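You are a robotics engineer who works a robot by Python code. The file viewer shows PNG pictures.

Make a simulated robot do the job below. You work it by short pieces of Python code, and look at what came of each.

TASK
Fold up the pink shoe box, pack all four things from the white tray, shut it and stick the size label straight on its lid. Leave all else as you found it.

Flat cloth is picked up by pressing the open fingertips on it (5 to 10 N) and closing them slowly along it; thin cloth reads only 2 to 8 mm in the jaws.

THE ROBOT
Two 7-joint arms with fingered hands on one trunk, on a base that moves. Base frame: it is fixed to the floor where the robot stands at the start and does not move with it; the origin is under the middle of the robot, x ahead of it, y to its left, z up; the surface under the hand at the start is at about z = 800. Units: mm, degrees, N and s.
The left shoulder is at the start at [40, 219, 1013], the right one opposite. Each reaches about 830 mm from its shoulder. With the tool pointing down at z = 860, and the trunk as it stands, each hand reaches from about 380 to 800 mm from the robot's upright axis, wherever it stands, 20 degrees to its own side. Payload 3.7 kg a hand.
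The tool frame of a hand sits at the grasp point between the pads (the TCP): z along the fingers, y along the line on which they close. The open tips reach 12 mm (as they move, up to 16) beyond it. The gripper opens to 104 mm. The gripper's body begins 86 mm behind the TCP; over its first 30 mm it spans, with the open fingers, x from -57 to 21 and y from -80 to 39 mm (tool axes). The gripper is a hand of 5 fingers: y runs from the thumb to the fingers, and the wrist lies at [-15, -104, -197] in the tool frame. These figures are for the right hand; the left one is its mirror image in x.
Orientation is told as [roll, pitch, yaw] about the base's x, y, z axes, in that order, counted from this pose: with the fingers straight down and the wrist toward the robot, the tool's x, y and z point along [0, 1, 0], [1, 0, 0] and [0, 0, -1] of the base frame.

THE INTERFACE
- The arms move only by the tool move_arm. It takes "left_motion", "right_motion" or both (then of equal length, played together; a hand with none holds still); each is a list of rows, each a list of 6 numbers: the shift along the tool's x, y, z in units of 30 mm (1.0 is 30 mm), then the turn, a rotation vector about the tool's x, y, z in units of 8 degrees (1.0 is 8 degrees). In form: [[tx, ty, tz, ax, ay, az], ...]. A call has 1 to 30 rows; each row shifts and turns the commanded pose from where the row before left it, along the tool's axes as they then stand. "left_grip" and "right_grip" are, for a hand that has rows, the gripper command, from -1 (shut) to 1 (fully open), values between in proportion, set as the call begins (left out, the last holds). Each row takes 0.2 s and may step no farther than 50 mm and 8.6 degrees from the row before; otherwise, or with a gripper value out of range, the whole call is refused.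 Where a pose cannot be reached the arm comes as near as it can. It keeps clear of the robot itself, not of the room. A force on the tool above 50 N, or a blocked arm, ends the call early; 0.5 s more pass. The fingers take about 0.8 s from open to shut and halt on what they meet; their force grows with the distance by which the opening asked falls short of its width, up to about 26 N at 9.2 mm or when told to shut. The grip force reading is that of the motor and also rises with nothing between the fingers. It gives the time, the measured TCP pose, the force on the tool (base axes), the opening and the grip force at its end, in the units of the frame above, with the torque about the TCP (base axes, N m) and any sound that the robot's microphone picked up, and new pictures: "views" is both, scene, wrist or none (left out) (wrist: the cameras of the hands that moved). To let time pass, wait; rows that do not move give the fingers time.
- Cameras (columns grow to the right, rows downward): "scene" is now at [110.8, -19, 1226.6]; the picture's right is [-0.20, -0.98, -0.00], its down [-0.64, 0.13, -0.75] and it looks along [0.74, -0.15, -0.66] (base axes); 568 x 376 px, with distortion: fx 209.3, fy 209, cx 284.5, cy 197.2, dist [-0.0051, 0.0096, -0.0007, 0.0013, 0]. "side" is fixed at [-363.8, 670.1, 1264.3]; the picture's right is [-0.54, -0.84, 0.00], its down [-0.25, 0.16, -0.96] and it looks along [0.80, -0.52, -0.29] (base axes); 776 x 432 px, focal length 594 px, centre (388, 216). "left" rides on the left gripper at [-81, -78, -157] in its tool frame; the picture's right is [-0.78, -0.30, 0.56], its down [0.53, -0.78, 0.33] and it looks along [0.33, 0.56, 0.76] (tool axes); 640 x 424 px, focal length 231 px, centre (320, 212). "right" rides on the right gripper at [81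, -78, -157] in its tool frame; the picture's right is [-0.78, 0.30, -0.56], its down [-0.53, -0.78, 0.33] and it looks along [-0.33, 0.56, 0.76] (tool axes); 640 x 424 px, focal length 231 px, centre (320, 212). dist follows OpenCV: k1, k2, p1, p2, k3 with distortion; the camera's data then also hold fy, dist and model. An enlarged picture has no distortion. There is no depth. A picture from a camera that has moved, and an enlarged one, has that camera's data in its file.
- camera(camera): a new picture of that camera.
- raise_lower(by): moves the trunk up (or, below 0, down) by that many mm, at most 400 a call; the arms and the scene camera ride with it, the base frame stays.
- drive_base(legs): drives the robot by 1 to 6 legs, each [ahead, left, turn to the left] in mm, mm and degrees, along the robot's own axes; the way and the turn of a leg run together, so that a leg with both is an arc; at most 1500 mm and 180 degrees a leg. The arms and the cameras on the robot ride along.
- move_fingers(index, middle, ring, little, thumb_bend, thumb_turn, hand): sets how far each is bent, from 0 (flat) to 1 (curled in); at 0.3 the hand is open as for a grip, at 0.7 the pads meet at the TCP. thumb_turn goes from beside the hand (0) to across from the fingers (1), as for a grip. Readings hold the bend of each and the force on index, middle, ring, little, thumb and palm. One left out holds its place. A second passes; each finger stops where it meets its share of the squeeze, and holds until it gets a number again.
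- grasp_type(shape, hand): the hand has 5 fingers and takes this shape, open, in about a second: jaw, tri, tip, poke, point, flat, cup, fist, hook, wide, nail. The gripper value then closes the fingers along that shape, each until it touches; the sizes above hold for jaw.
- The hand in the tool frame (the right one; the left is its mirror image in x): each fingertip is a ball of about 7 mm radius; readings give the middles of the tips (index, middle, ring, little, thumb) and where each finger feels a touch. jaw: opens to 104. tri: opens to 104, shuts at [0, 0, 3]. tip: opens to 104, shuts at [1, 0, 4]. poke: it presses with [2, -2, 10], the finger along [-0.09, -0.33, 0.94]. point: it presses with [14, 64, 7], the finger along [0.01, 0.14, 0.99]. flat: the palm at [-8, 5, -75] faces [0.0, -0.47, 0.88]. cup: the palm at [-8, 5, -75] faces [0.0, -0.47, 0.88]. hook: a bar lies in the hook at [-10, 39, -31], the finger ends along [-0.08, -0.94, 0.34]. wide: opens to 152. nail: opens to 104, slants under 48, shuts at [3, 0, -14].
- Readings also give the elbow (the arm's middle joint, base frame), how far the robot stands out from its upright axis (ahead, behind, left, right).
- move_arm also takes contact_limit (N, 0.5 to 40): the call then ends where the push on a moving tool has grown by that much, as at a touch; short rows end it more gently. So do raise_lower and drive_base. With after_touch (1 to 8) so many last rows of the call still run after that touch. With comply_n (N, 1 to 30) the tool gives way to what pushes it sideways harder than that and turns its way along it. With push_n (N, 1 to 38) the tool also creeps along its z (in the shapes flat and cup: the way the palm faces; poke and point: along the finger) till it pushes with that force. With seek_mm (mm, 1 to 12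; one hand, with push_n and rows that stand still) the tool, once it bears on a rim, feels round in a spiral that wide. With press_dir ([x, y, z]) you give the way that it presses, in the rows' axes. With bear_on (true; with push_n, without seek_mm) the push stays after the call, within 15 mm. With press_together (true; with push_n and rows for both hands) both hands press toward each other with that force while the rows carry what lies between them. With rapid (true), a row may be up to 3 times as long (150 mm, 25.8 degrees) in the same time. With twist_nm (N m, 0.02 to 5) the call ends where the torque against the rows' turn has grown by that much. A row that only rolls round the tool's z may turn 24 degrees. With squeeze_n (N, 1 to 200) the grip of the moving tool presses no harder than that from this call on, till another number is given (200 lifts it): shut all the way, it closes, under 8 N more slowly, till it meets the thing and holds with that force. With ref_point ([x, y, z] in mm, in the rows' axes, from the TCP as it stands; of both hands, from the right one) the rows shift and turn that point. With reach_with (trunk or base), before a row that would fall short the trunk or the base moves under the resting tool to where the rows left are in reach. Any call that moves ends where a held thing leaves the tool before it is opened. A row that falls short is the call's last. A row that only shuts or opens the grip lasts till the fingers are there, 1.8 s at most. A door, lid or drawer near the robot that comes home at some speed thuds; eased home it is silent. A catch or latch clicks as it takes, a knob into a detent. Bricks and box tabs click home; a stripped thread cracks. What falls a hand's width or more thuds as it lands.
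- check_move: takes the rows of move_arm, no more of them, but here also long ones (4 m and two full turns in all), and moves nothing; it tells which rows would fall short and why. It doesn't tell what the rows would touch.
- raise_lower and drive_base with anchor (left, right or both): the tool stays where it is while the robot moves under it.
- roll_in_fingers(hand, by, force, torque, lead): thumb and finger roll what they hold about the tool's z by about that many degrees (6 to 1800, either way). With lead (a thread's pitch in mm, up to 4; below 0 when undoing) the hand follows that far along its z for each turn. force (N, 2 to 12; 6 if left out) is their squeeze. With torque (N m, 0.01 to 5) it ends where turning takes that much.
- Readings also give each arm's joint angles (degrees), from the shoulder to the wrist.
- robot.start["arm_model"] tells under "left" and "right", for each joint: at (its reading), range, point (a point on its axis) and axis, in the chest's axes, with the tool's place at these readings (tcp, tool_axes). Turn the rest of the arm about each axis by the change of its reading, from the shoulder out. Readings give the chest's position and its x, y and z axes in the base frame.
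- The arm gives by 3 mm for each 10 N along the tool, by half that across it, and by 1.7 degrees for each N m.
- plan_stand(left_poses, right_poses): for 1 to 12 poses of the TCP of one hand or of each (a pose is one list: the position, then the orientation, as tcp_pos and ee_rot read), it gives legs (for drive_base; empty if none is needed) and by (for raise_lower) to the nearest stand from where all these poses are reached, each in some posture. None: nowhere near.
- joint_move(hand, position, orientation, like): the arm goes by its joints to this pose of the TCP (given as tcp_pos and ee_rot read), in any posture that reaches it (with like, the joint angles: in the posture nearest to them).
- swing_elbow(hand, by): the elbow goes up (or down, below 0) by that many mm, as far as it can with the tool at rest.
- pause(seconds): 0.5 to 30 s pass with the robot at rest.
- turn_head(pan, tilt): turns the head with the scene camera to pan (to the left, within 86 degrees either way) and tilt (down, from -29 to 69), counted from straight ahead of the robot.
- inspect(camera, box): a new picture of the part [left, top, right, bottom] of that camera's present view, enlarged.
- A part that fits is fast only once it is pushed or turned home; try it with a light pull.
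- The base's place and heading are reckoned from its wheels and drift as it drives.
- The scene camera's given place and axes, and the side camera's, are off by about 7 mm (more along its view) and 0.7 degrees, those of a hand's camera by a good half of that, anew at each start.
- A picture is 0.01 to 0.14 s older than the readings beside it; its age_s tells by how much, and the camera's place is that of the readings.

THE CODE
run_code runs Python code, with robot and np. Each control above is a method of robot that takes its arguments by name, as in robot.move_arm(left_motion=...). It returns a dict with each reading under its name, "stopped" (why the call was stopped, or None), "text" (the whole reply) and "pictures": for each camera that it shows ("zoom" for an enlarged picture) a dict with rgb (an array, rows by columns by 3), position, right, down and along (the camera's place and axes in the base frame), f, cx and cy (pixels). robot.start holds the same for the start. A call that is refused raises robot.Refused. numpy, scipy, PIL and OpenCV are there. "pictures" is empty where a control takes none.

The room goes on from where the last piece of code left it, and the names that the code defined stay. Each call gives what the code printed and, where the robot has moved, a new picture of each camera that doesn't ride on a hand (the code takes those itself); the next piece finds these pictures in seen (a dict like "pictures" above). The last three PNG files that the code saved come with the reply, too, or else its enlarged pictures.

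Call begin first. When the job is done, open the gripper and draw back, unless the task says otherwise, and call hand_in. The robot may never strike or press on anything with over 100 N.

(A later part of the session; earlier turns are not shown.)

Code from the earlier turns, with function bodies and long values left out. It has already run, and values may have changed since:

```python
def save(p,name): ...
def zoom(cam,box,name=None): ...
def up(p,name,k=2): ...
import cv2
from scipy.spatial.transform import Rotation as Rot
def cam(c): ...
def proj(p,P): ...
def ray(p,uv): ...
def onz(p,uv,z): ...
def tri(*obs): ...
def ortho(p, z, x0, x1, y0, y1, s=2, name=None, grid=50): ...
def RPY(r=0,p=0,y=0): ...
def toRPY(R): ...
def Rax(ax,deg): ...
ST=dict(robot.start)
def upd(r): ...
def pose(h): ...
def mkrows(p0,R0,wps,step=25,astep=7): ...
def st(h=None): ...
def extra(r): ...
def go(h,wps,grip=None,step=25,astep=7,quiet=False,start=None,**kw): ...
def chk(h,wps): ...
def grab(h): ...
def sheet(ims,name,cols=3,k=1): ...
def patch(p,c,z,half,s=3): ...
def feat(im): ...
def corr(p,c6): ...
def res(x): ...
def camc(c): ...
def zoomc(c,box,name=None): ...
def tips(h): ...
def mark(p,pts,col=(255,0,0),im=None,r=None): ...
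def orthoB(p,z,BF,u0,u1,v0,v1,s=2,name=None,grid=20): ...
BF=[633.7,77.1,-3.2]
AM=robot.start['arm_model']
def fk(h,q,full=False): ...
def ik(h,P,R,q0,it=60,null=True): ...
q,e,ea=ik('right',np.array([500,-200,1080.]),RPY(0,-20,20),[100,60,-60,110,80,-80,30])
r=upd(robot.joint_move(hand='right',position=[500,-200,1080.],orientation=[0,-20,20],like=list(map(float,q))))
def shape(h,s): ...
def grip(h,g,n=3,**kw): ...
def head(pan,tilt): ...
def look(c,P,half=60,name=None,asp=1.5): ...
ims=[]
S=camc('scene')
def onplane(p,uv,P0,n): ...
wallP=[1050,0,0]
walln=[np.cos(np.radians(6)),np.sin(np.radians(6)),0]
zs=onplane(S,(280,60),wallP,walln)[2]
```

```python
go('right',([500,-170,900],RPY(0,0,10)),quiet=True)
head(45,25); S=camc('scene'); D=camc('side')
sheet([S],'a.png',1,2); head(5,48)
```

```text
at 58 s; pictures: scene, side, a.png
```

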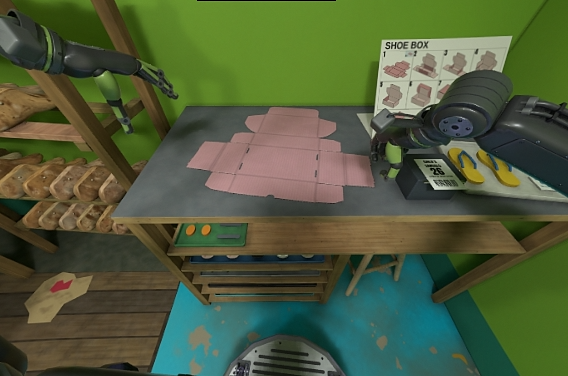

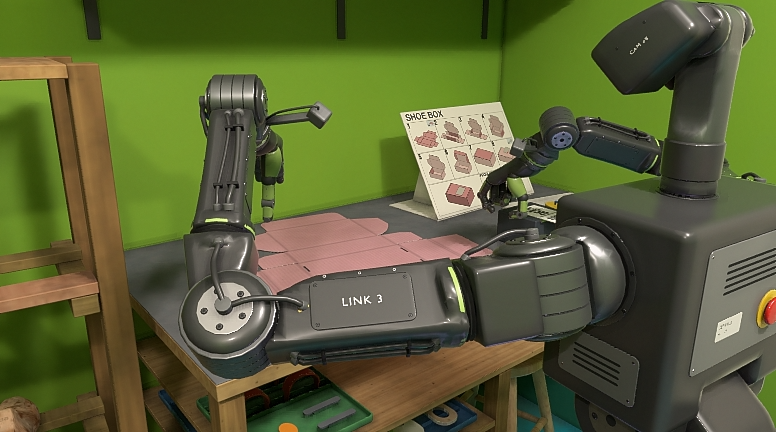

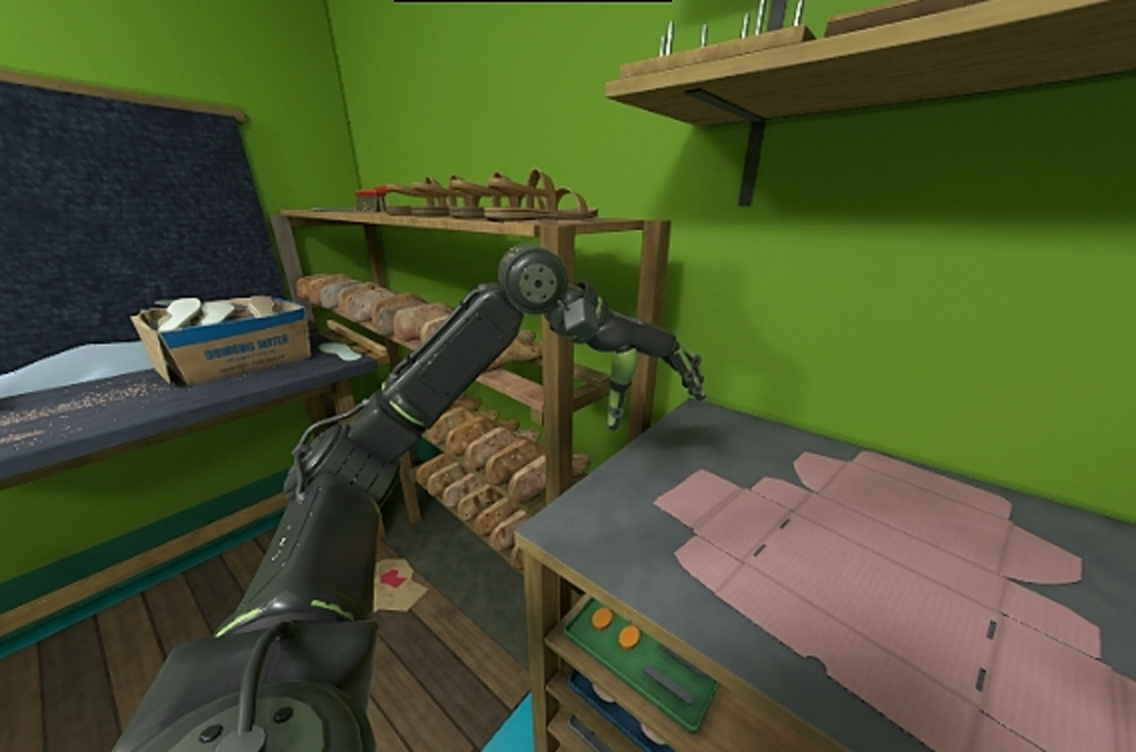

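```python
print(tri((S,(280,112.5)),(D,(84,65))))
ZT=801.0
def B(u,v,z=0):
    return np.array([BF[0],BF[1],ZT])+Rax('z',BF[2])@np.array([u,v,z],float)
def Binv(P): return (np.asarray(P,float)-np.array([BF[0],BF[1],ZT]))@Rax('z',BF[2])
def RBx(r=0,p=0,y=0): return Rax('z',BF[2])@RPY(r,p,y)
def tryik(h,P,R):
    q,e,ea=ik(h,np.array(P,float),R,ST[h+'_joint angles']); _,_,pts,_=fk(h,q,True); print(h,q.round(),round(e,1),round(ea,1),'elbow',pts[3].round(),'wrist',pts[5].round())
tryik('left',B(35,45,13),RBx(0,0,-90)); tryik('left',B(35,45,13),RBx(0,0,-60))
tryik('right',B(-150,-60,0),RBx(0,-5,0))
go('left',[(B(0,80,150),RBx(0,0,-60)),(B(35,45,30),RBx(0,0,-80))])
go('left',(B(35,45,5),RBx(0,0,-80),12),contact_limit=4)
print(Binv(tips('left')),ST.get('left_touch'))
```

```text
(array([ 557.2,  566.8, 1223.8]), [0.2, 0.2])
left [ 83.   8. -48.  22.  85. -89. -82.] 30.5 3.9 elbow [355. 250. 987.] wrist [ 646.  223. 1012.]
left [ 79.  10. -43.  32.  74. -78. -52.] 0.0 0.0 elbow [351. 265. 965.] wrist [ 637.  220. 1011.]
right [ 87.  14. -91. 107.  45. -93.  95.] 0.0 0.0 elbow [ 351. -276.  994.] wrist [359.  17. 988.]
  >> left hand out of reach, approached as far as the arm can: row 15 (row 15: the arm is stretched; short by 20.0 mm and 3.0 degrees)
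L [662.  132.4 870.4] [  0.3  -0.1 -76.8] F [ 0.8 -0.1  0.7] op 103.7 ff [0.  0.  0.1 0.1 0.  0.1] J [ 92   6 -48  11  84 -88 -72]
   err [  9.2 -12.3 -39.4] 6.4
  >> left hand out of reach, approached as far as the arm can: row 2 (row 2: the arm is stretched; short by 6.0 mm and 1.0 degrees)
L [660.  131.7 864.9] [  0.1   0.1 -77.2] F [ 0.2 -0.3  0.8] op 103.7 ff [0.  0.  0.1 0.  0.  0.1] J [ 92   6 -51  11  87 -87 -73]
   err [ 11.2 -11.6 -58.9] 6.0
[[ 34.2  -1.   60.7]
 [ 50.1   2.7  60.1]
 [ 66.4   6.5  64. ]
 [ 79.4  12.9  82.7]
 [  7.3 112.7  61.8]] None
at 62 s; pictures: scene, side
```

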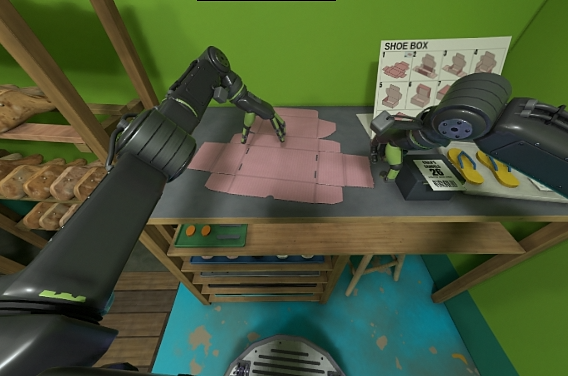

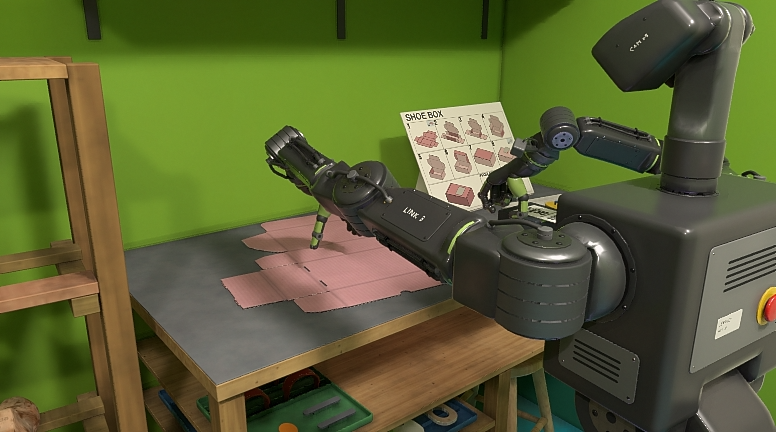

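```python
go('left',[(B(-20,20,70),RBx(0,0,-60)),(B(-30,10,25),RBx(0,0,-60))])
go('left',(B(-30,10,5),RBx(0,0,-60),10),contact_limit=4)
print(Binv(tips('left')),ST.get('left_touch'))
p,R=pose('left')
r=go('left',(p+[-85,0,0],Rax('z',3.2)@R,15),push_n=7)
print(Binv(tips('left')),ST.get('left_touch'))
```

```text
L [603.   89.3 825.7] [  0.1  -0.1 -63.3] F [-0.1 -0.1  0.7] op 103.7 ff [0. 0. 0. 0. 0. 0.] J [ 72  23 -52  68  79 -77 -28]
   err [ 1.3 -0.5  0.3] 0.2
  >> stopped in row 9 (left hand): the force on the tool changed by as much as was asked; the commanded pose now lies on the row's line, as far along as the tool got
L [605.2  87.4 814.6] [  0.2  -0.4 -63.3] F [0.  1.1 0.8] op 103.7 ff [0.1 1.5 0.1 0.  0.  0. ] J [ 71  23 -52  68  79 -76 -29]
   err [-0.9  1.4 -8.6] 0.5
[[ -4.6 -44.   10.9]
 [  9.9 -36.5  10.3]
 [ 24.8 -29.   14.3]
 [ 35.8 -19.5  32.9]
 [-58.1  59.9  11. ]] [None, [8.0, 62.6, 11.0], None, None, None]
L [521.1  88.5 812.9] [  0.2  -1.  -59.7] F [ 2.5 -0.4  7.7] op 103.8 ff [0.1 7.4 0.1 0.1 0.2 0.1] J [ 63  34 -51  96  74 -76 -10]
   err [-0.9 -1.1  1.7] 0.7
[[ -85.4  -45.9    9.8]
 [ -71.3  -37.6    9.3]
 [ -57.   -29.1   13.2]
 [ -46.7  -18.8   31.8]
 [-145.3   54.3    8.7]] [None, [9.0, 61.8, 11.2], None, None, None]
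at 70 s; pictures: scene, side
```

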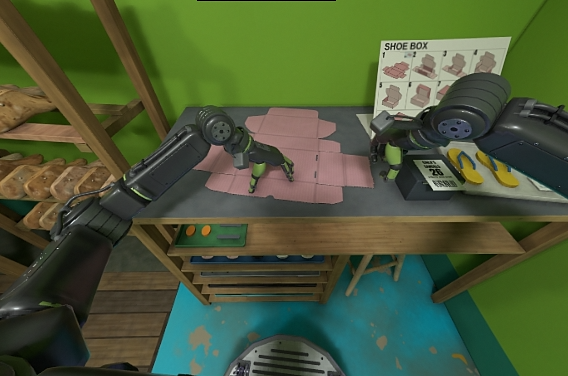

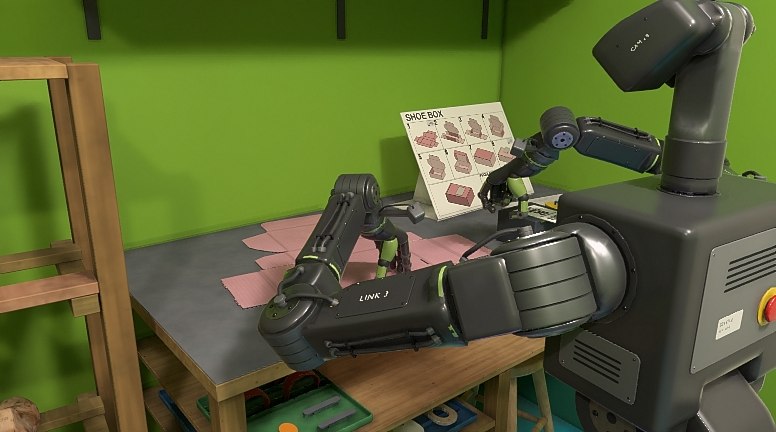

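```python
p,R=pose('left')
go('left',(p+[0,0,60],R),quiet=True)
shape('left','flat'); print(ST['left_fingertips'])
def tipgo(h,idx,P,R,n=None,**kw):
    t=np.array(ST[h+'_fingertips'][idx]); w=(np.array(P)-R@t,R)+((n,) if n else ())
    return go(h,w,**kw)
R=RBx(0,0,-15)
tipgo('left',1,B(30,0,25),R)
tipgo('left',1,B(30,0,0),R,12,contact_limit=4)
print(Binv(tips('left')),ST.get('left_touch'))
p,R=pose('left')
r=go('left',(p+[-20,0,0],R,4),push_n=7,press_dir=[0,0,1])
print(Binv(tips('left')),ST.get('left_touch'))
orthoB(camc('scene'),803.5,BF,-250,400,-320,320,1.5,'a.png',50);
```

```text
L [519.1  87.4 868.1] [ -0.2   0.  -60.2] F [-0.2 -1.1  0.6] op 104.0 ff [0.  0.1 0.  0.1 0.  0. ] J [ 70  32 -49  94  78 -83  -8]
   err [2.  1.1 4.8] 1.2
[[-11.5, 94.1, -21.4], [9.7, 103.8, -16.8], [31.3, 95.2, -20.5], [52.5, 73.0, -31.8], [-45.6, 53.2, -44.7]]
L [562.5  96.9 810.3] [  0.3  -0.1 -17.7] F [0.4 0.3 0.2] op 0.0 ff [0.1 0.1 0.  0.  0.  0. ] J [ 64  30 -55  98  46 -83  36]
   err [-0.5  1.7 -1.1] 0.6
  >> stopped in row 12 (left hand): the force on the tool changed by as much as was asked; the commanded pose now lies on the row's line, as far along as the tool got
L [558.9  99.9 787.1] [ -0.2  -0.9 -18.3] F [0.6 0.6 1.2] op 0.0 ff [0.  1.9 0.  0.  0.  0. ] J [ 61  31 -55  99  45 -80  36]
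   err [ 0.7 -1.2 -4.5] 0.9
[[ 12.5 -16.2   9.1]
 [ 30.    1.5   7.8]
 [ 26.4  25.2  11.7]
 [  8.   52.3  19.4]
 [-32.5 -35.9  33.7]] [None, [11.2, 106.9, -14.5], None, None, None]
L [541.1 100.5 784.7] [  0.   -0.4 -18.2] F [ 2.  -0.3  4.4] op 95.9 ff [0.2 3.9 0.1 0.1 0.1 0. ] J [ 60  32 -55 103  44 -81  38]
   err [-2.2 -0.6  2.4] 0.5
[[ -4.1 -18.1   8.4]
 [ 14.    0.5   7.6]
 [  8.8  24.9   8.6]
 [ -9.6  51.9  16.6]
 [-49.8 -36.4  30.7]] [None, [11.3, 108.0, -18.0], None, None, None]
at 78 s; pictures: scene, side, a.png
```

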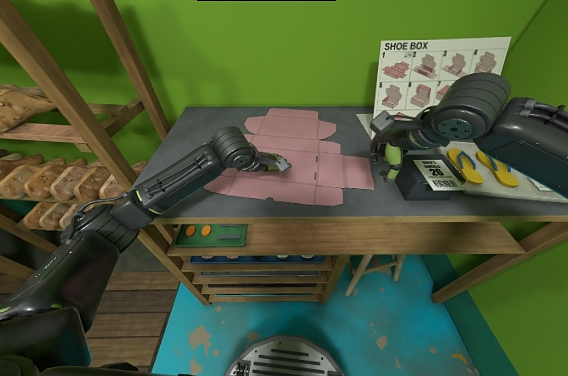

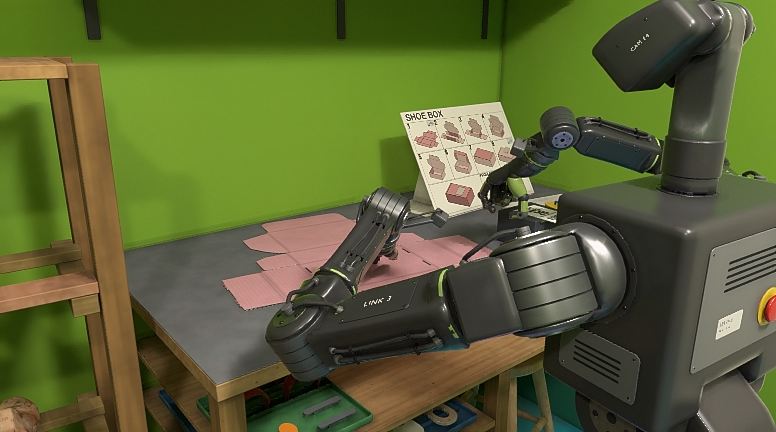

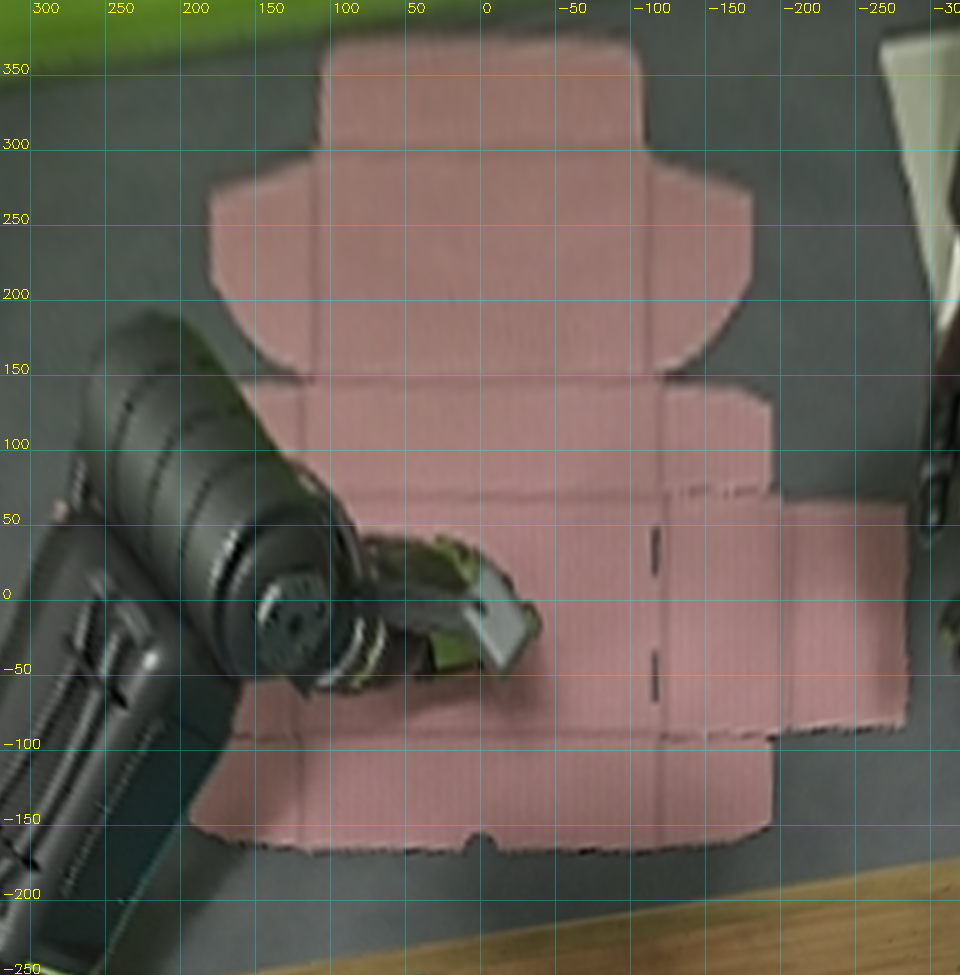

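```python
p,R=pose('left')
r=go('left',(p+[-72,0,0],R,14),push_n=7,press_dir=[0,0,1])
p,R=pose('left')
go('left',[(p+[0,0,50],R),([430,260,960],RPY(0,0,-30))],quiet=True)
orthoB(camc('scene'),803.5,BF,-300,350,-320,320,1.5,'a.png',50);
```

```text
L [470.8 100.8 785.6] [ -0.1  -1.5 -18. ] F [2.6 0.1 7. ] op 95.9 ff [0.  7.4 0.  0.  0.  0. ] J [ 55  38 -55 120  41 -87  47]
   err [-1.7 -0.3 -0.9] 1.1
at 84 s; pictures: scene, side, a.png
```

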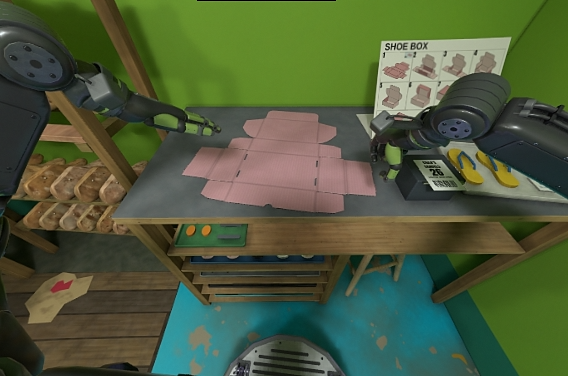

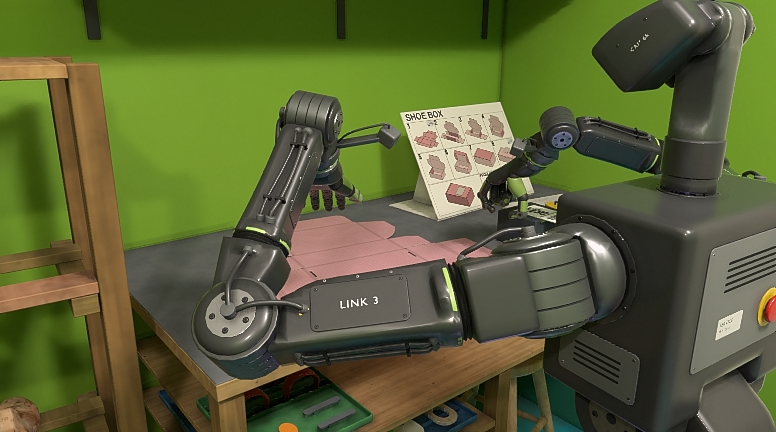

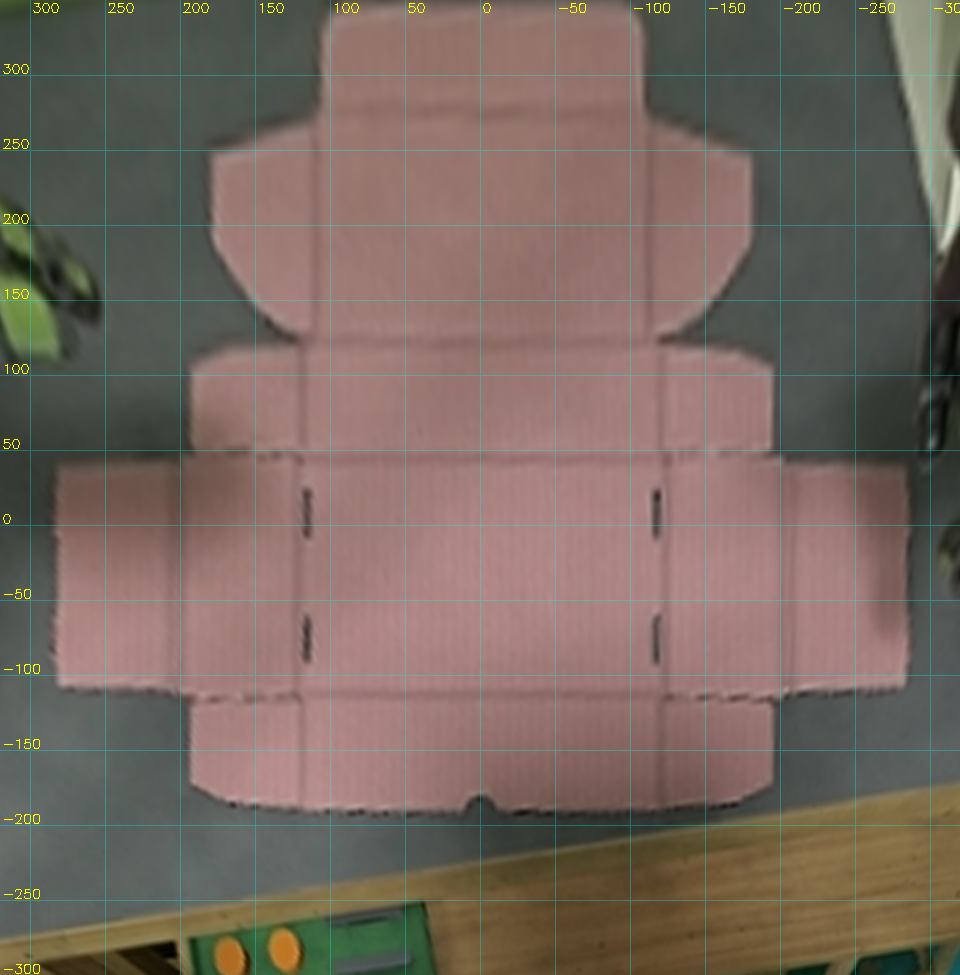

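```python
def outline_pts():
    half=[(-157,0),(-157,120),(-155,120),(-152,169),(-139,195),(-84,195),(-82,120),(-80,123),(-81,201),(-77,201),(-74,285),(74,285),(77,201),(81,201),(80,123),(82,120),(84,195),(139,195),(152,169),(155,120),(157,120),(159,112),(166,133),(180,150),(200,166),(227,182),(282,182),(306,112),(311,109),(370,109),(385,97),(385,0)]
    return half
def findslots(p,guess,rng=25,zs=2.0):
    out=[]
    for (u,v) in [(41.6,116.8),(-41.6,116.8),(41.6,-116.8),(-41.6,-116.8)]:
        s=3; im=orthoB(p,ZT+zs,guess,u-20-rng,u+20+rng,v-7-rng,v+7+rng,s,grid=0)[...,0].astype(np.float32)
        T=np.ones((40*s,14*s),np.float32); T[4*s:36*s,int(5*s):int(9*s)]=0; T=cv2.GaussianBlur(T,(0,0),2)
        m=cv2.matchTemplate(im,T,cv2.TM_CCOEFF_NORMED); _,mx,_,l=cv2.minMaxLoc(m)
        out.append(((u,v),(u-(l[1]/s-rng),v-(l[0]/s-rng)),mx))
    return out
def fit2d(src,dst):
    src=np.array(src,float);dst=np.array(dst,float); a=src-src.mean(0); b=dst-dst.mean(0)
    th=np.arctan2((a[:,0]*b[:,1]-a[:,1]*b[:,0]).sum(),(a*b).sum()); R2=np.array([[np.cos(th),-np.sin(th)],[np.sin(th),np.cos(th)]])
    t=dst.mean(0)-R2@src.mean(0); return t,np.degrees(th),np.linalg.norm(src@R2.T+t-dst,axis=1)
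def locate(p,rng=20,thr=.7,setit=True):
    global BF
    o=findslots(p,BF,rng); print([(np.round(b,1).tolist(),round(m,2)) for a,b,m in o]); o=[x for x in o if x[2]>thr]
    if len(o)<2: print('not found'); return
    t,th,e=fit2d([x[0] for x in o],[x[1] for x in o]); c=B(t[0],t[1]); new=[c[0],c[1],BF[2]+th]; print('BF',np.round(new,1),e)
    if setit: BF=new
c=B(-33,0); BF=[c[0],c[1],BF[2]]
locate(look('scene',B(0,0,0),130))
shape('left','poke'); print(ST['left_fingertips'])
go('left',[(B(20,50,80),RBx(0,0,-60)),(B(25,30,25),RBx(0,0,-60))])
go('left',(B(25,30,5),RBx(0,0,-60),10),contact_limit=4)
def bear(h,n=12,**kw):
    r=upd(robot.move_arm(**{h+'_motion':[[0]*6]*4},push_n=n,bear_on=True,**kw)); extra(r); st(h)
bear('left',14,press_dir=[0,0,1])
print(Binv(tips('left')),ST.get('left_touch'))
```

```text
[([41.3, 115.5], 0.92), ([-41.9, 115.5], 0.91), ([41.3, -117.5], 0.94), ([-42.6, -117.5], 0.93)]
BF [600.2  78.   -3.3] [0.3 0.4 0.5 0.4]
[[-2.2, 3.1, 3.3], [8.6, -3.3, -44.7], [24.6, -6.2, -49.4], [39.3, -9.6, -57.0], [-9.6, 1.0, -38.8]]
L [626.8 106.6 825.4] [  0.    0.1 -63.4] F [ 0.  -0.1  0.2] op 0.1 ff [0.1 0.  0.  0.1 0.  0.1] J [ 72  19 -45  59  75 -81 -36]
   err [ 0.1 -0.1  0.6] 0.2
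  >> stopped in row 10 (left hand): the force on the tool changed by as much as was asked; the commanded pose now lies on the row's line, as far along as the tool got
L [627.5 107.9 813.3] [  0.    0.1 -63.4] F [0.  0.6 2.3] op 0.1 ff [2.  0.  0.1 0.  0.  0. ] J [ 70  20 -45  59  75 -80 -36]
   err [-0.6 -1.4 -7.3] 0.2
L [626.8 106.4 813.1] [  0.2  -0.5 -63.3] F [ 2.8 -1.  13.5] op 0.1 ff [14.1  0.   0.   0.   0.   0. ] J [ 70  20 -45  59  75 -79 -36]
[[22.8 30.  10.4]
 [30.3 38.2 58.5]
 [43.4 48.8 67.1]
 [51.9 55.4 74.4]
 [18.5 30.  52.5]] [[-4.8, 2.5, 10.4], None, None, None, None]
at 92 s; pictures: scene, side, 109_zoom.png
```

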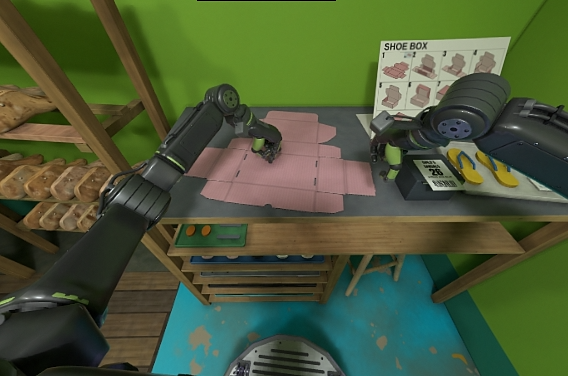

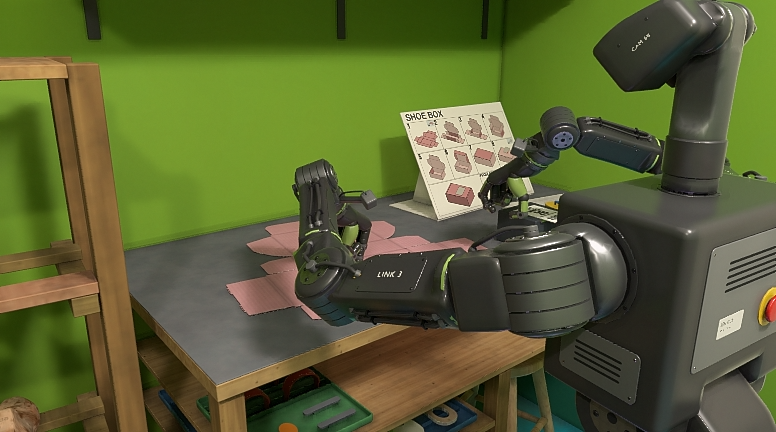

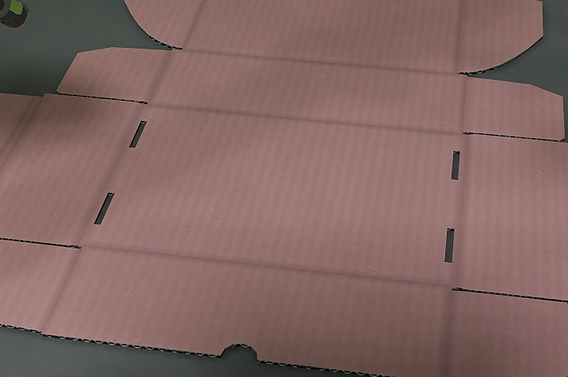

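```python
grip('right',-0.12); print(ST['right_fingertips'])
R=RBx(0,-6,15)
tipgo('right',4,B(-168,-10,90),R)
tipgo('right',4,B(-168,22,20),R)
tipgo('right',4,B(-168,22,3),R,10,contact_limit=2)
print(Binv(tips('right')),ST.get('right_touch'))
z=look('right',tips('right')[4],35,'a.png')
```

```text
[[0.7, 30.2, -13.7], [-9.9, -3.3, -47.0], [-24.5, -6.8, -55.7], [-35.6, -7.8, -62.3], [0.4, -31.2, -15.4]]
R [465.3  84.7 877.3] [-0.3 -5.9 11.8] F [ 0.5 -0.3  0.3] op 45.5 ff [0.1 0.  0.  0.  0.  0. ] J [ 91   8 -80 104  50 -93  80]
   err [-1.4 -0.9  1.6] 0.3
R [465.  116.  810.5] [-0.1 -5.8 11.8] F [-0.5  0.5 -0.2] op 45.5 ff [0.  0.  0.  0.1 0.  0.1] J [ 84   3 -86 100  42 -89  83]
   err [ 0.8 -0.2 -1.6] 0.2
  >> stopped in row 9 (right hand): the force on the tool changed by as much as was asked; the commanded pose now lies on the row's line, as far along as the tool got
R [466.3 116.2 796.8] [ 0.3 -5.9 11.7] F [ 0.5 -0.2 -0.6] op 45.9 ff [0.  0.1 0.  0.1 0.1 0. ] J [ 83   4 -88  99  40 -88  84]
   err [-0.5 -0.4 -4.9] 0.3
[[-108.4   38.5   12.5]
 [-141.1   18.6   42.2]
 [-141.5    3.3   50.4]
 [-140.2   -7.8   56.8]
 [-167.5   22.4    7.9]] [[6.0, 22.1, -6.8], None, None, None, None]
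at 100 s; pictures: scene, side, a.png
```

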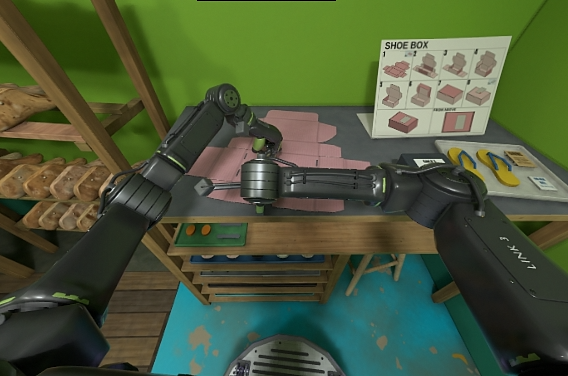

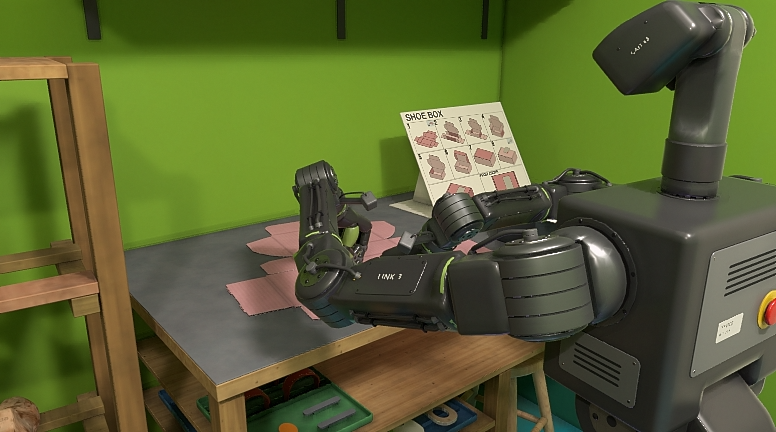

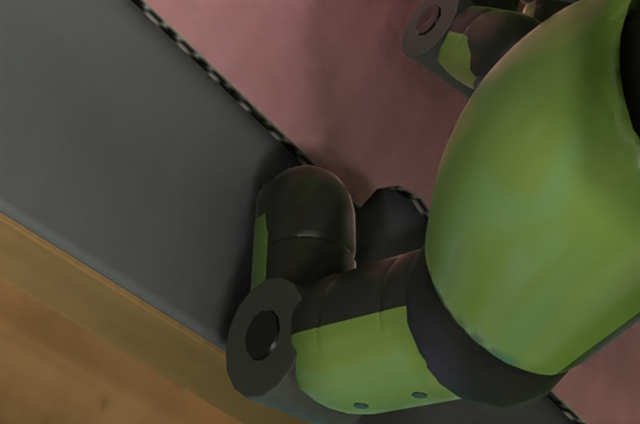

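```python
def upd(r):
    if 'left_tcp_pos' in r:
        for k in('left_touch','right_touch'): ST[k]=None
    for k,v in r.items():
        if k!='pictures': ST[k]=v
    return r
def rel(h,d,n=1,R=None,box=True,**kw):
    p,R0=pose(h); d=Rax('z',BF[2])@np.array(d,float) if box else np.array(d,float)
    return go(h,(p+d,R0 if R is None else R,n),**kw)
ims=[]
for i in range(4):
    rel('right',[4,0,0],3,push_n=2); print(Binv(tips('right'))[4],ST['right_touch'],ST['left_force'])
    ims.append(look('right',tips('right')[4],35))
    if ST['right_force'][0]<-5: break
sheet(ims,'a.png',2)
```

```text
R [470.2 113.5 796.5] [ 0.3 -5.9 11.7] F [-1.5  0.5  1.4] op 45.9 ff [0.  0.  0.1 0.  1.6 0.1] J [ 83   4 -88  99  41 -87  83]
   err [0.1 2.5 0.3] 0.0
[-163.4   19.9    7.6] [None, None, None, None, [-3.4, -34.1, -6.4]] [-2.5, -1.5, 15.4]
R [471.8 115.1 796.8] [ 0.3 -5.7 11.8] F [-3.8  0.3  2.5] op 45.9 ff [0.  0.  0.  0.  5.  0.1] J [ 83   4 -88  98  41 -87  83]
   err [ 2.4 -1.8 -0.3] 0.2
[-161.3   22.8    6.2] [None, None, None, None, [-1.6, -30.4, -6.2]] [-2.0, -0.6, 13.8]
R [474.2 115.5 797.8] [ 0.2 -5.7 11.9] F [-6.7 -0.2  1.6] op 46.4 ff [ 0.   0.   0.   0.1 10.6  0. ] J [ 83   4 -88  98  41 -86  82]
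   err [ 1.6 -0.6 -1. ] 0.1
[-159.1   22.4    7.5] [None, None, None, None, [-0.1, -25.9, -8.4]] [-0.9, 0.6, 14.5]
at 104 s; pictures: scene, side, a.png
```

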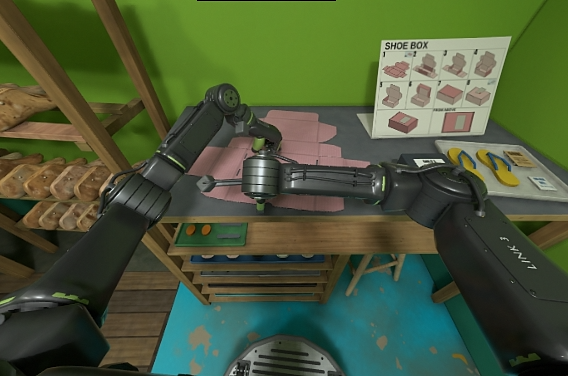

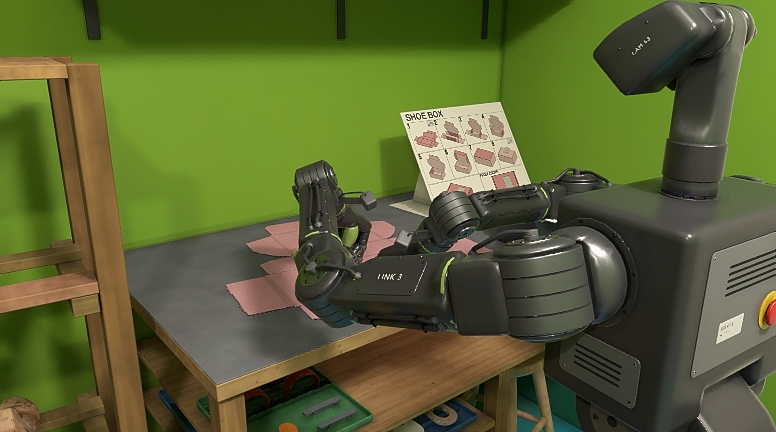

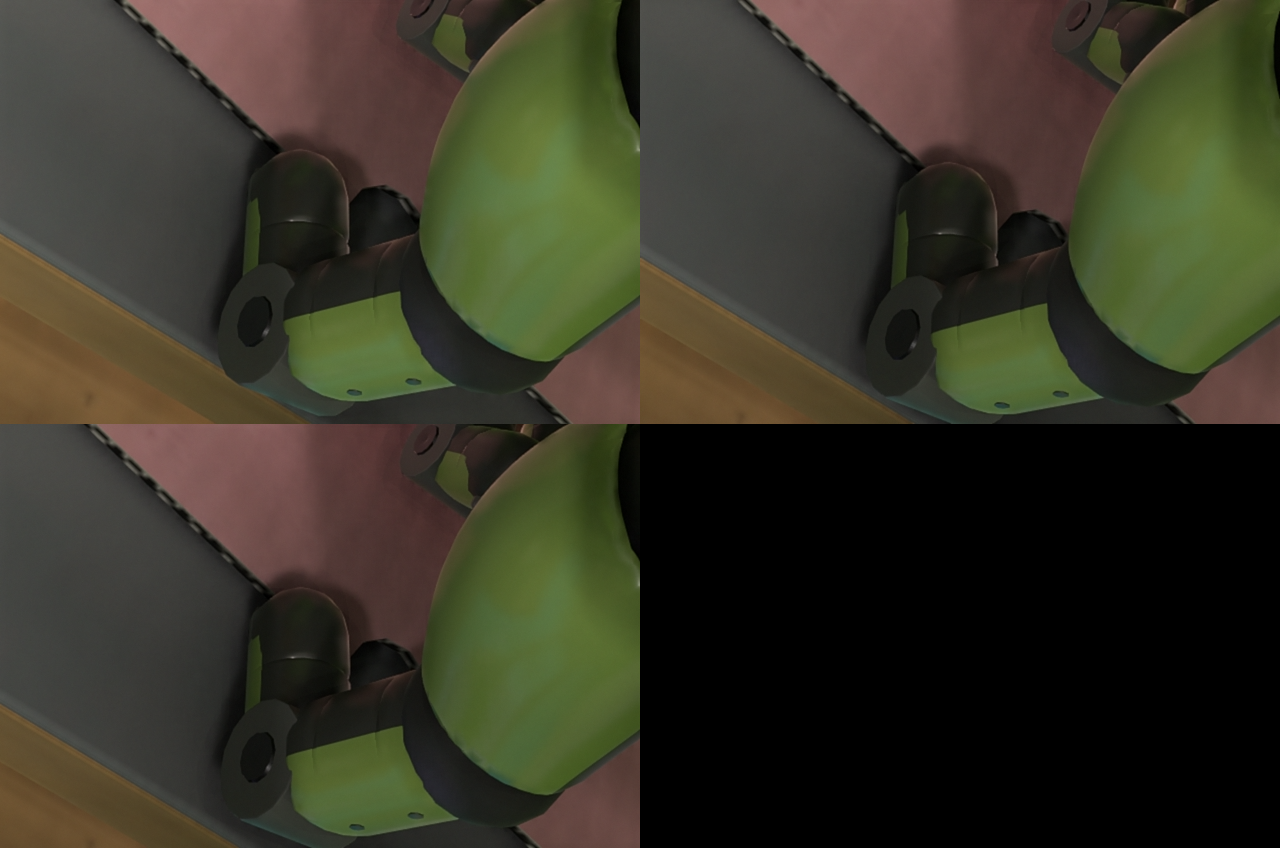

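```python
ims=[]
for i in range(4):
    rel('right',[1.0,0,3],3); print(Binv(tips('right'))[4],ST['right_touch'],ST['left_force'])
    ims.append(look('right',tips('right')[4],35))
sheet(ims,'a.png',2)
```

```text
R [476.1 115.5 798. ] [ 0.  -6.1 12. ] F [-4.1 -1.2 -0.5] op 44.9 ff [0.  0.  0.1 0.1 8.4 0. ] J [ 83   4 -87  97  41 -86  82]
   err [-0.9 -0.1  2.8] 0.5
[-156.5   22.6    9.3] [None, None, None, None, [-0.6, -25.1, -8.9]] [-0.2, 2.1, 14.7]
R [476.8 115.7 802.4] [ 0.1 -6.2 11.9] F [-4.4 -0.4  0. ] op 45.3 ff [0.1 0.  0.  0.  7.1 0.1] J [ 83   4 -87  97  41 -86  82]
   err [ 0.3 -0.3 -1.4] 0.2
[-155.9   22.8   13.7] [None, None, None, None, [0.3, -25.1, -8.7]] [-0.4, 3.3, 16.4]
R [478.3 115.1 805.7] [ 0.1 -6.2 11.9] F [-2.1  0.5 -1.9] op 45.9 ff [0.  0.  0.1 0.  5.4 0.1] J [ 83   4 -87  97  41 -87  81]
   err [-0.5  0.5 -0.3] 0.0
[-155.4   22.8   15.8] [None, None, None, None, [-0.4, -26.8, -8.0]] [-0.5, 3.0, 15.2]
R [478.4 115.1 807.3] [ 0.  -6.2 11.9] F [-4.6  0.3 -2.2] op 45.9 ff [0.  0.  0.1 0.1 6.6 0.1] J [ 84   4 -86  97  41 -87  81]
   err [ 0.9 -0.1  1.4] 0.1
[-155.3   22.8   17.4] [None, None, None, None, [0.2, -25.6, -8.1]] [-0.2, 2.9, 14.8]
at 108 s; pictures: scene, side, a.png
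```

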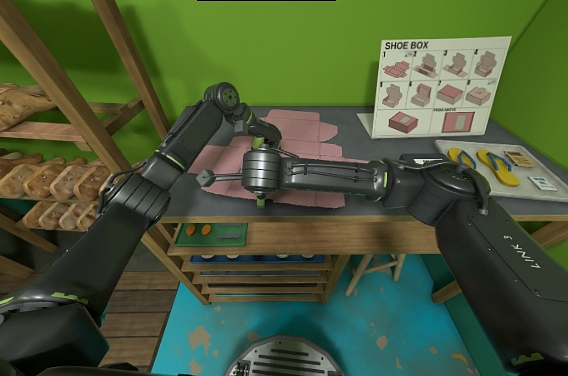

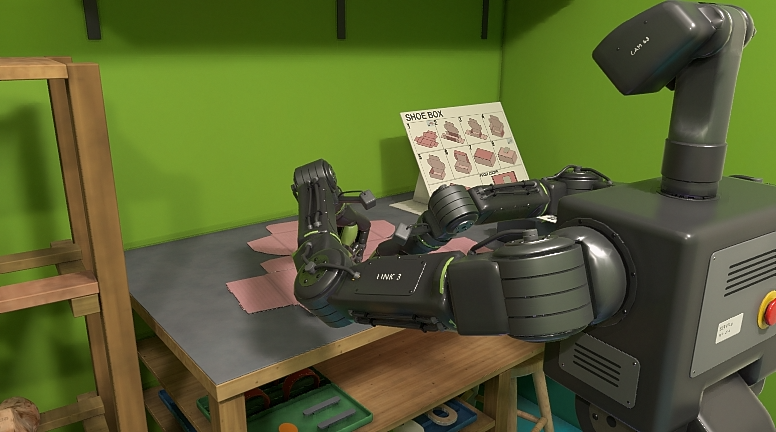

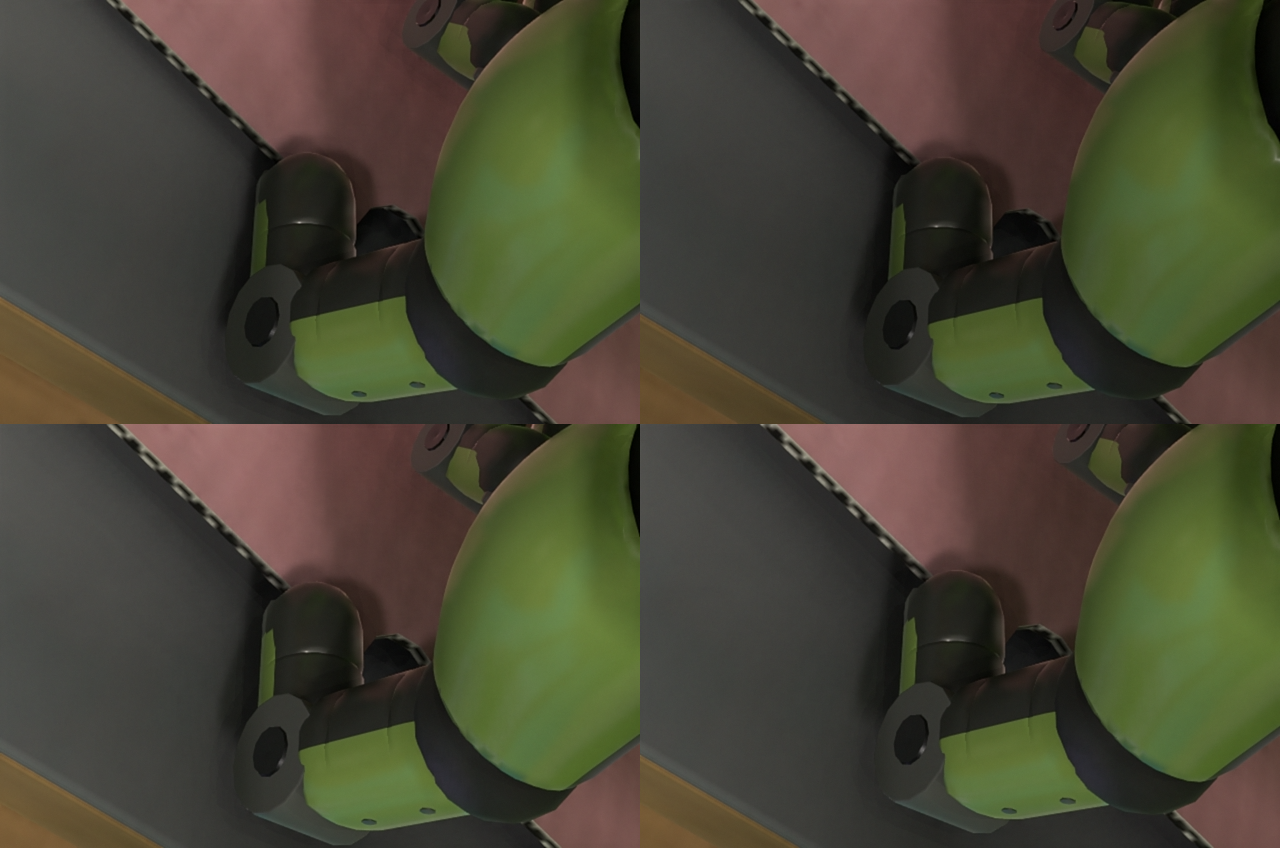

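```python
ANG=dict(f=8,b=0,efl=0,efr=0,ebl=0,ebr=0,sl=0,sr=0,pl=0,pr=0,il=0,ir=0,lid=0,wl=0,wr=0,t=0)
def hinge(pt,ax,deg):
    R=Rax(ax,deg); T=np.eye(4); T[:3,:3]=R; T[:3,3]=np.array(pt,float)-R@np.array(pt,float); return T
HZ=1.5
def panelT(A):
    T={'base':np.eye(4)}
    T['f']=hinge([-79,0,HZ],'y',A['f']); T['b']=hinge([79,0,HZ],'y',-A['b']); T['lid']=T['b']@hinge([157,0,HZ],'y',-A['lid']); T['t']=T['lid']@hinge([311,0,HZ],'y',-A['t'])
    for s,n in((1,'l'),(-1,'r')):
        T['ef'+n]=T['f']@hinge([0,120*s,HZ],'x',s*A['ef'+n]); T['eb'+n]=T['b']@hinge([0,120*s,HZ],'x',s*A['eb'+n])
        T['s'+n]=hinge([0,123*s,HZ],'x',s*A['s'+n]); T['p'+n]=T['s'+n]@hinge([0,201*s,HZ],'x',s*A['p'+n]); T['i'+n]=T['p'+n]@hinge([0,207.5*s,HZ],'x',s*A['i'+n])
        T['w'+n]=T['lid']@hinge([0,112*s,HZ],'x',s*A['w'+n])
    return T
POLY={'base':[(-79,-123),(-79,123),(79,123),(79,-123)],'f':[(-79,-120),(-79,120),(-157,120),(-157,11),(-147,0),(-157,-11),(-157,-120)],'b':[(79,-120),(79,120),(157,120),(157,-120)],
 'lid':[(157,-112),(157,112),(311,112),(311,-112)],'t':[(311,-109),(311,109),(370,109),(381,105),(385,95),(385,-95),(381,-105),(370,-109)]}
for s,n in((1,'l'),(-1,'r')):
    m=lambda L:[(a,b*s) for a,b in L]
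    POLY['ef'+n]=m([(-155,120),(-152,169),(-139,195),(-85,195),(-82,191),(-82,120)]); POLY['eb'+n]=m([(155,120),(152,169),(139,195),(85,195),(82,191),(82,120)])
    POLY['s'+n]=m([(-80,123),(-81,201),(81,201),(80,123)]); POLY['p'+n]=m([(-77,201),(-77,207.5),(77,207.5),(77,201)])
    POLY['i'+n]=m([(-77,207.5),(-74,285),(-56,285),(-55,288),(-28,288),(-27,285),(27,285),(28,288),(55,288),(56,285),(74,285),(77,207.5)])
    POLY['w'+n]=m([(159,112),(166,133),(180,150),(200,166),(227,182),(282,182),(306,112)])
def PP(k,u,v,w=HZ,A=None):
    q=panelT(A or ANG)[k]@np.array([u,v,w,1.]); return B(*q[:3])
def overlay(p,A=None,only=None,k=1,col=(0,255,255),im=None):
    A=A or ANG; T=panelT(A)
    if im is None: im=cv2.resize(p['rgb'],None,fx=k,fy=k,interpolation=cv2.INTER_CUBIC)
    ov=im.copy()
    for n,pl in POLY.items():
        if only and n not in only: continue
        P=np.array([B(*(T[n]@np.array([a,b,HZ,1.]))[:3]) for a,b in pl])
        if ((P-p['position'])@p['along']).min()<15: continue
        uv=(proj(p,P)*k-.5)*16; cv2.polylines(ov,[uv.astype(np.int32)],True,col,1,cv2.LINE_AA,4)
    return cv2.addWeighted(im,.4,ov,.6,0)
def views(cs=('scene','side','left','right'),name='a.png',P=None,half=190,ov=True):
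    ims=[]
    for c in cs:
        p=look(c,B(0,0,60) if P is None else P,half) if c in('scene','side') else camc(c)
        k=900/p['rgb'].shape[1]
        ims.append(overlay(p,k=k) if ov else cv2.resize(p['rgb'],None,fx=k,fy=k,interpolation=cv2.INTER_CUBIC)); LAST[c]=p
    sheet(ims,name,2)
LAST={}
locate(camc('left'),10); locate(camc('right'),10)
views()
```

```text
[([49.6, 114.5], 0.94), ([-32.9, 114.8], 0.8), ([48.6, -118.5], 0.97), ([-35.3, -117.8], 0.8)]
BF [607.6  75.8  -3.7] [0.4 0.6 0.5 0.6]
[([40.6, 118.5], 0.98), ([-42.9, 118.5], 0.97), ([51.6, -116.5], 0.35), ([-39.3, -123.1], 0.25)]
BF [606.5  77.5  -3.7] [0.2 0.2]
at 108 s; pictures: a.png
```

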